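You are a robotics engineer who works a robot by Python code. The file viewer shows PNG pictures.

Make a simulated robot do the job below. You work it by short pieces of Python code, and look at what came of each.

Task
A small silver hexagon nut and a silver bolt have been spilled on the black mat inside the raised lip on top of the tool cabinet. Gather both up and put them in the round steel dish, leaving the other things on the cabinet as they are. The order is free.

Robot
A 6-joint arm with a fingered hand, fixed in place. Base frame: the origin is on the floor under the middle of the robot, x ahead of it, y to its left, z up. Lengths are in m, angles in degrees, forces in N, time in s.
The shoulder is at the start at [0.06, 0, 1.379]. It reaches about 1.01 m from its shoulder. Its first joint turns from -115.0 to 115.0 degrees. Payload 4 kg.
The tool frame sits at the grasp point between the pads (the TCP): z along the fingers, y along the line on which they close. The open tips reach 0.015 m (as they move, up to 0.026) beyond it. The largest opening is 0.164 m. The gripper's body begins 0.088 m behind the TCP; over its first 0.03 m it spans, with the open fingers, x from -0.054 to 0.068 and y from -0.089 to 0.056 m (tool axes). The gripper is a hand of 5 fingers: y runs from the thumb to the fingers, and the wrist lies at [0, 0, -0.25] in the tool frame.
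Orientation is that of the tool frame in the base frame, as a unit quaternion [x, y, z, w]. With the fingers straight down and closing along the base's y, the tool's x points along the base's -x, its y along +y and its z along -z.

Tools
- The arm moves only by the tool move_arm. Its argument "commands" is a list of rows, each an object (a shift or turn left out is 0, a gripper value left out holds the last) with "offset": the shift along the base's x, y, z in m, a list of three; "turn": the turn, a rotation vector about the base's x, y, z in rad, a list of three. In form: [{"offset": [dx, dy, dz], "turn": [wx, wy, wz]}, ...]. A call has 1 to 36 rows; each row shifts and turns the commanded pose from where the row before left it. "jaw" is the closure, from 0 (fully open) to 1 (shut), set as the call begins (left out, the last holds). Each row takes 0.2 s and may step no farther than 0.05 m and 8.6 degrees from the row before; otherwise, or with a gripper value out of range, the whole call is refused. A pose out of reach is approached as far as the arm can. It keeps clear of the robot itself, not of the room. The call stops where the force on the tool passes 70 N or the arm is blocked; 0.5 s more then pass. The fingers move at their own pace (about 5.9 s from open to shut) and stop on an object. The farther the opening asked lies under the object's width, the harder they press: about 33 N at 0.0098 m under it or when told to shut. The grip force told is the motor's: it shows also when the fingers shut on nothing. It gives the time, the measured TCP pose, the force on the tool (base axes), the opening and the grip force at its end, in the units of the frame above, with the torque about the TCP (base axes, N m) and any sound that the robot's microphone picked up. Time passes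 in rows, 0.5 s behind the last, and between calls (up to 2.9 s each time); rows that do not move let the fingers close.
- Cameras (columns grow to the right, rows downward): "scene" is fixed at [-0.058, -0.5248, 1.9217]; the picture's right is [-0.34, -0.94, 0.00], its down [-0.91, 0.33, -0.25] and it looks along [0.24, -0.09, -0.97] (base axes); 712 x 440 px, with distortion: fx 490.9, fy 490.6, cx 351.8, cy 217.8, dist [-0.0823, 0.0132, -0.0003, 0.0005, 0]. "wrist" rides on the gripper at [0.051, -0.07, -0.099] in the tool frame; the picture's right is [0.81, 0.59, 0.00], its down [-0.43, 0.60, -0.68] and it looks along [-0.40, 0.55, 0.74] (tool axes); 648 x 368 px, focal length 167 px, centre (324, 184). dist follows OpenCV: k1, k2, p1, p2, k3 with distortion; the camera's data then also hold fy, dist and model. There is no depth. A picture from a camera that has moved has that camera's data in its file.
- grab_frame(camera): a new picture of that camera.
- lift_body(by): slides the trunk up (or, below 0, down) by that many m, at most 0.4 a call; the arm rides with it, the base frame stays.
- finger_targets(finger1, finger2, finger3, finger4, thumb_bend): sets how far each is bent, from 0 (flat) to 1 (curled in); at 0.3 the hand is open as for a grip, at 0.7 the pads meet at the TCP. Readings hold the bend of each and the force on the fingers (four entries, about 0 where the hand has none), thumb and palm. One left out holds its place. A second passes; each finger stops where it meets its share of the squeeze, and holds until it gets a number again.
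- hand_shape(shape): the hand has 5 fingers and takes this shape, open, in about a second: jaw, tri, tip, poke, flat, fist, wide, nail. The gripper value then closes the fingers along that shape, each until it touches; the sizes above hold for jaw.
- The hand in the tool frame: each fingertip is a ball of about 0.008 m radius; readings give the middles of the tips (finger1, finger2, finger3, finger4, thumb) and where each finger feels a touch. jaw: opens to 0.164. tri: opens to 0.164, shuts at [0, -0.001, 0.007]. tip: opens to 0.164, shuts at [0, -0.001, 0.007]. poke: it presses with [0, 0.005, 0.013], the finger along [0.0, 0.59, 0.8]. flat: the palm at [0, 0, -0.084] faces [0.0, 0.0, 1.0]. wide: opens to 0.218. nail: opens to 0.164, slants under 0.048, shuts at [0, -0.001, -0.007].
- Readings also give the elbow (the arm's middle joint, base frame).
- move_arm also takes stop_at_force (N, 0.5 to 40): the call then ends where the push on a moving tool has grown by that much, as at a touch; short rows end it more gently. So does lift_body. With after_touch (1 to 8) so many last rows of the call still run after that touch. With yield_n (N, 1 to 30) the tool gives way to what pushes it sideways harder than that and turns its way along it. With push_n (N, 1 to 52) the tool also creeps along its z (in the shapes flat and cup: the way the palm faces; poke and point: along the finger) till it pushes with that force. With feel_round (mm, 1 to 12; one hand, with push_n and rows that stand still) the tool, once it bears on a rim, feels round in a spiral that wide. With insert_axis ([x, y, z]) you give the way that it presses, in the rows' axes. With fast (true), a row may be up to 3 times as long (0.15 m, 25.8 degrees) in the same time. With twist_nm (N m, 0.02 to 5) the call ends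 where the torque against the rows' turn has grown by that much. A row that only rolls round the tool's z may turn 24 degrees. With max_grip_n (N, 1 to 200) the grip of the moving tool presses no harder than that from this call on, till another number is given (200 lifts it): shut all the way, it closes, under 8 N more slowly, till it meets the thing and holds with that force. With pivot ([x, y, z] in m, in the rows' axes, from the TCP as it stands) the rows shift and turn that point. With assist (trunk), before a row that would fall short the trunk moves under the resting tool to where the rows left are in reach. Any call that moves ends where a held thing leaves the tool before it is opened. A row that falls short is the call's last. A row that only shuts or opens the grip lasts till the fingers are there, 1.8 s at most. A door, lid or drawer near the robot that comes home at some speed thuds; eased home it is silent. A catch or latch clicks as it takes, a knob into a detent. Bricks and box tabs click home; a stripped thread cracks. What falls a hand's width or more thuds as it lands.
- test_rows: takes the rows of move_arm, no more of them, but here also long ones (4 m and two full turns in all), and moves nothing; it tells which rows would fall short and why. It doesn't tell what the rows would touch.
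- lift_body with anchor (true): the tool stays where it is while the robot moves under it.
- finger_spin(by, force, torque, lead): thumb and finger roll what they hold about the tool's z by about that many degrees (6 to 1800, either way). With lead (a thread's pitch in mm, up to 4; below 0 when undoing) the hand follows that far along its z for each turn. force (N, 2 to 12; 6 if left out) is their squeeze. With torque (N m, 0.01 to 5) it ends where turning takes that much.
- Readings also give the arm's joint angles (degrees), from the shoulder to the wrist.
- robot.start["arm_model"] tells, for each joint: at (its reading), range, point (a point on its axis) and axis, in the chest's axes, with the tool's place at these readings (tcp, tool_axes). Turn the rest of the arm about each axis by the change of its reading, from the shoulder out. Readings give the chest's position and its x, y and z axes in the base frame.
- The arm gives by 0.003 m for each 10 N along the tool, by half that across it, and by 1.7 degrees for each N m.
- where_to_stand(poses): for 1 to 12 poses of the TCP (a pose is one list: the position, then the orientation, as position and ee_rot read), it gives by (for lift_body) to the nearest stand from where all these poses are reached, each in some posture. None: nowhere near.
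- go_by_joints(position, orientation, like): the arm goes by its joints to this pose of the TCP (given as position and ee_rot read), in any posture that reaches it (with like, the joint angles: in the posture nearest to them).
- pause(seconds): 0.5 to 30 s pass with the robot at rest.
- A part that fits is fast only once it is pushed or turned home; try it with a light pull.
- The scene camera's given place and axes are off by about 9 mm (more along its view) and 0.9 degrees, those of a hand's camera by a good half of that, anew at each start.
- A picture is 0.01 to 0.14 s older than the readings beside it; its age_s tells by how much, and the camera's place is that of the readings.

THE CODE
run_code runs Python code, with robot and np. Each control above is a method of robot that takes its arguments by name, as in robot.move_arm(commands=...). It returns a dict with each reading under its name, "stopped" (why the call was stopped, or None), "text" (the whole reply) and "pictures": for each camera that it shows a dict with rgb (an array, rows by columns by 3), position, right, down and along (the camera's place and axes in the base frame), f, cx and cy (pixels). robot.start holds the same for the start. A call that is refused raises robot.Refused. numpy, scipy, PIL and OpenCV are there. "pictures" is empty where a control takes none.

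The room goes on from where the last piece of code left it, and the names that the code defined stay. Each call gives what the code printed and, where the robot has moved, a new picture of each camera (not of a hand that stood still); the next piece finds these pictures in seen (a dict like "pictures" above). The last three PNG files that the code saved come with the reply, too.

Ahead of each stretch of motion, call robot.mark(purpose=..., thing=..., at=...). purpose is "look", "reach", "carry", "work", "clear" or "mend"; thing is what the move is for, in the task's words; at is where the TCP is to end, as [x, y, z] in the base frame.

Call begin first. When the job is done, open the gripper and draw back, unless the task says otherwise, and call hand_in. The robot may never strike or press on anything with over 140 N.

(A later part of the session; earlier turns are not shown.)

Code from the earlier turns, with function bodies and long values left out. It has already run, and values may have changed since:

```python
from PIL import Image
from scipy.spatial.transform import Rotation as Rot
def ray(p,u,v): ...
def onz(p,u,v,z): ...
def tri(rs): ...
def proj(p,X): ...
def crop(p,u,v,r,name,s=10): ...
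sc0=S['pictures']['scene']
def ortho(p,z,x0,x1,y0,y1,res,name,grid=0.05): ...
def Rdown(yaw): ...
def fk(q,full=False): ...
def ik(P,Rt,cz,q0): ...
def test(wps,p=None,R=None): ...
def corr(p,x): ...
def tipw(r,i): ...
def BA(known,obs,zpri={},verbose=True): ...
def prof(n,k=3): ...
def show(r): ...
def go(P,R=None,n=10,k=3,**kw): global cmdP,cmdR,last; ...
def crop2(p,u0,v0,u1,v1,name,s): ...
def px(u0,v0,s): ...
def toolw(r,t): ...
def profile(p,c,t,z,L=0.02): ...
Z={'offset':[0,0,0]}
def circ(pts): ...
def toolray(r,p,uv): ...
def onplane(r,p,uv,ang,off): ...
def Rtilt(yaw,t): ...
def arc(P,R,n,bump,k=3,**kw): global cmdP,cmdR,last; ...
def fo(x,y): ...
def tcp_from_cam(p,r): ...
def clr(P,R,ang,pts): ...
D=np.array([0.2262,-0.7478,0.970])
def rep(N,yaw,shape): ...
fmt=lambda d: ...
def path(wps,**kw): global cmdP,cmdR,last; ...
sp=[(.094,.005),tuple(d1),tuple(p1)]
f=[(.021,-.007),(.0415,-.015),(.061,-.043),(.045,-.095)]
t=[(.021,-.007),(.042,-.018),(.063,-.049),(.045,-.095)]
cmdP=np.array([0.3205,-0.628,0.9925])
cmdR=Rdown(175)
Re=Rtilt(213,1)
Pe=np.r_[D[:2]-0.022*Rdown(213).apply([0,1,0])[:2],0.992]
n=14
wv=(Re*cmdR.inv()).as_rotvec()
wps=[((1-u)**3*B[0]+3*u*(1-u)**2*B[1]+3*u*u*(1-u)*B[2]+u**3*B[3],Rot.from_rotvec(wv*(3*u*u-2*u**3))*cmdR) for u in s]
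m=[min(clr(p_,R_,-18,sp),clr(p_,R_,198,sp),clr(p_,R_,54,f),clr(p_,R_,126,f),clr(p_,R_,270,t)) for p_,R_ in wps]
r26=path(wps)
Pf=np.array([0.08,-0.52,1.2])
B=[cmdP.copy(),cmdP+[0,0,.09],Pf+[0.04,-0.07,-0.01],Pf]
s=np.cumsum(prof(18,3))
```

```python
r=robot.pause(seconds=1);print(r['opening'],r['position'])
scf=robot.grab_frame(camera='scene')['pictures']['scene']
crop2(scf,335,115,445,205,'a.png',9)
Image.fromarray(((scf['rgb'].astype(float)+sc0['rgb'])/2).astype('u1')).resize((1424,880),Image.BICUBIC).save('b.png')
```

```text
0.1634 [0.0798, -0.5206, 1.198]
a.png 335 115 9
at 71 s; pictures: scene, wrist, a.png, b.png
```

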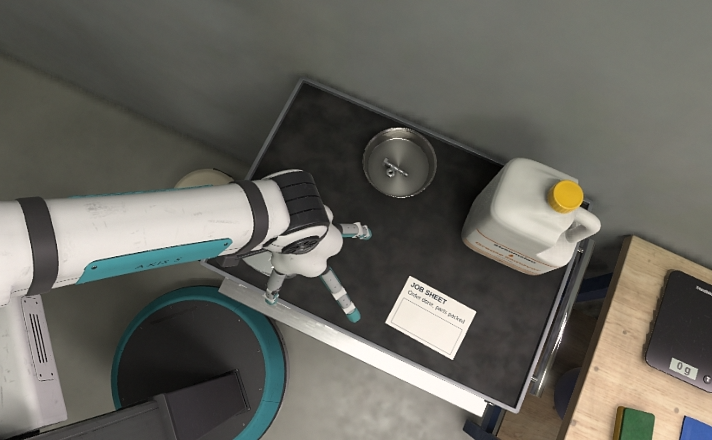

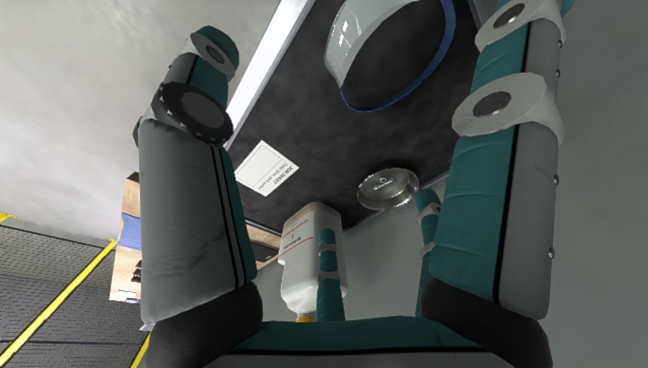

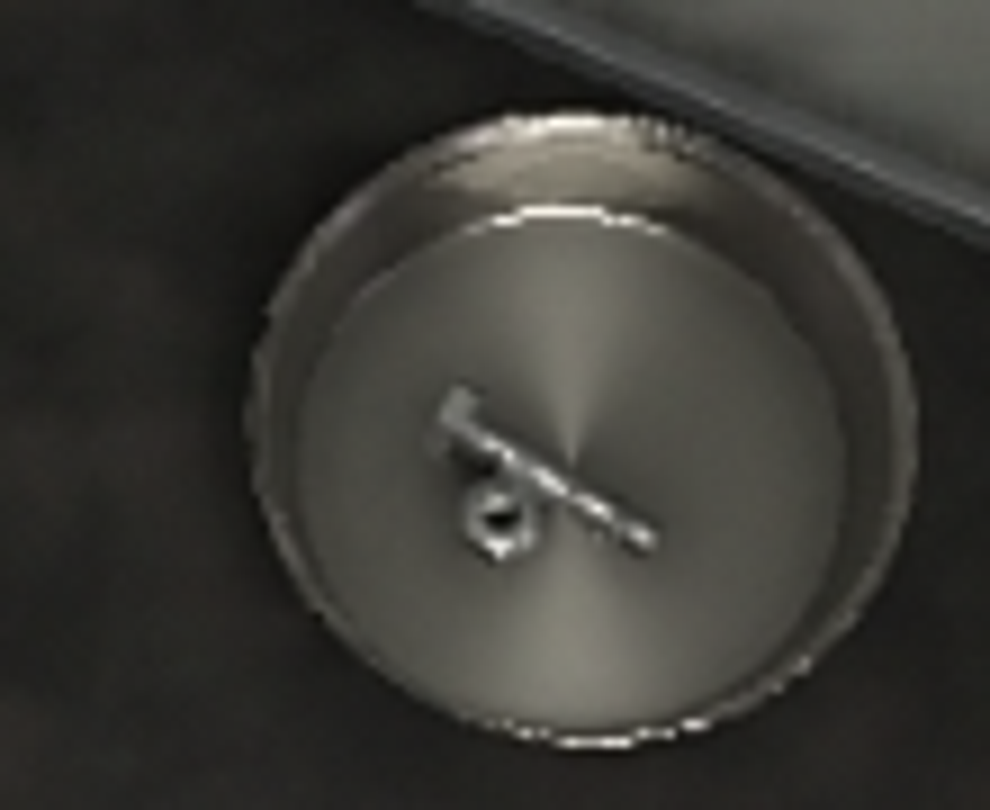

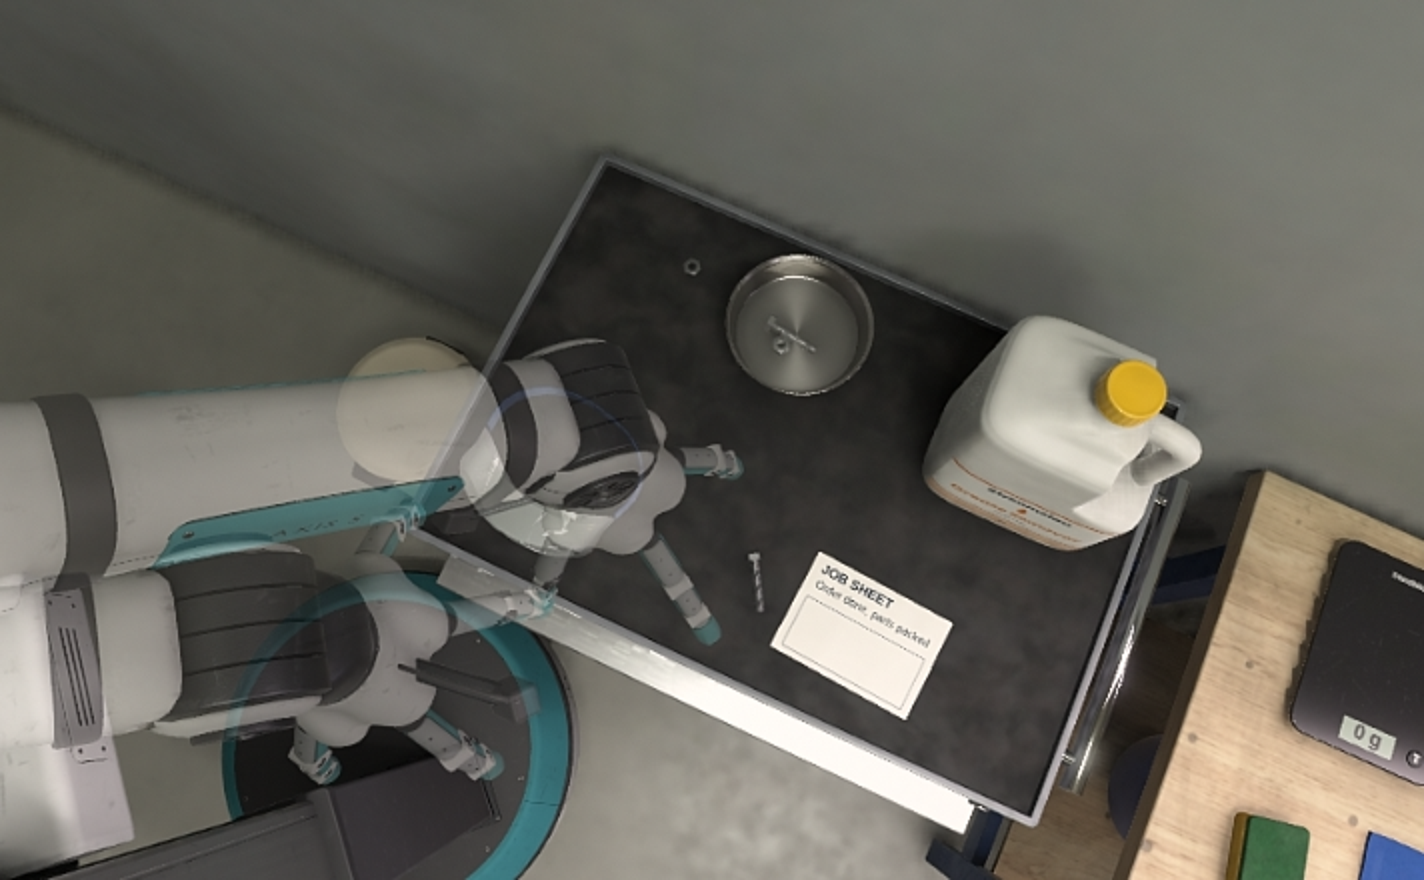

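Request:
hand_in()

```text
Handed in.
```

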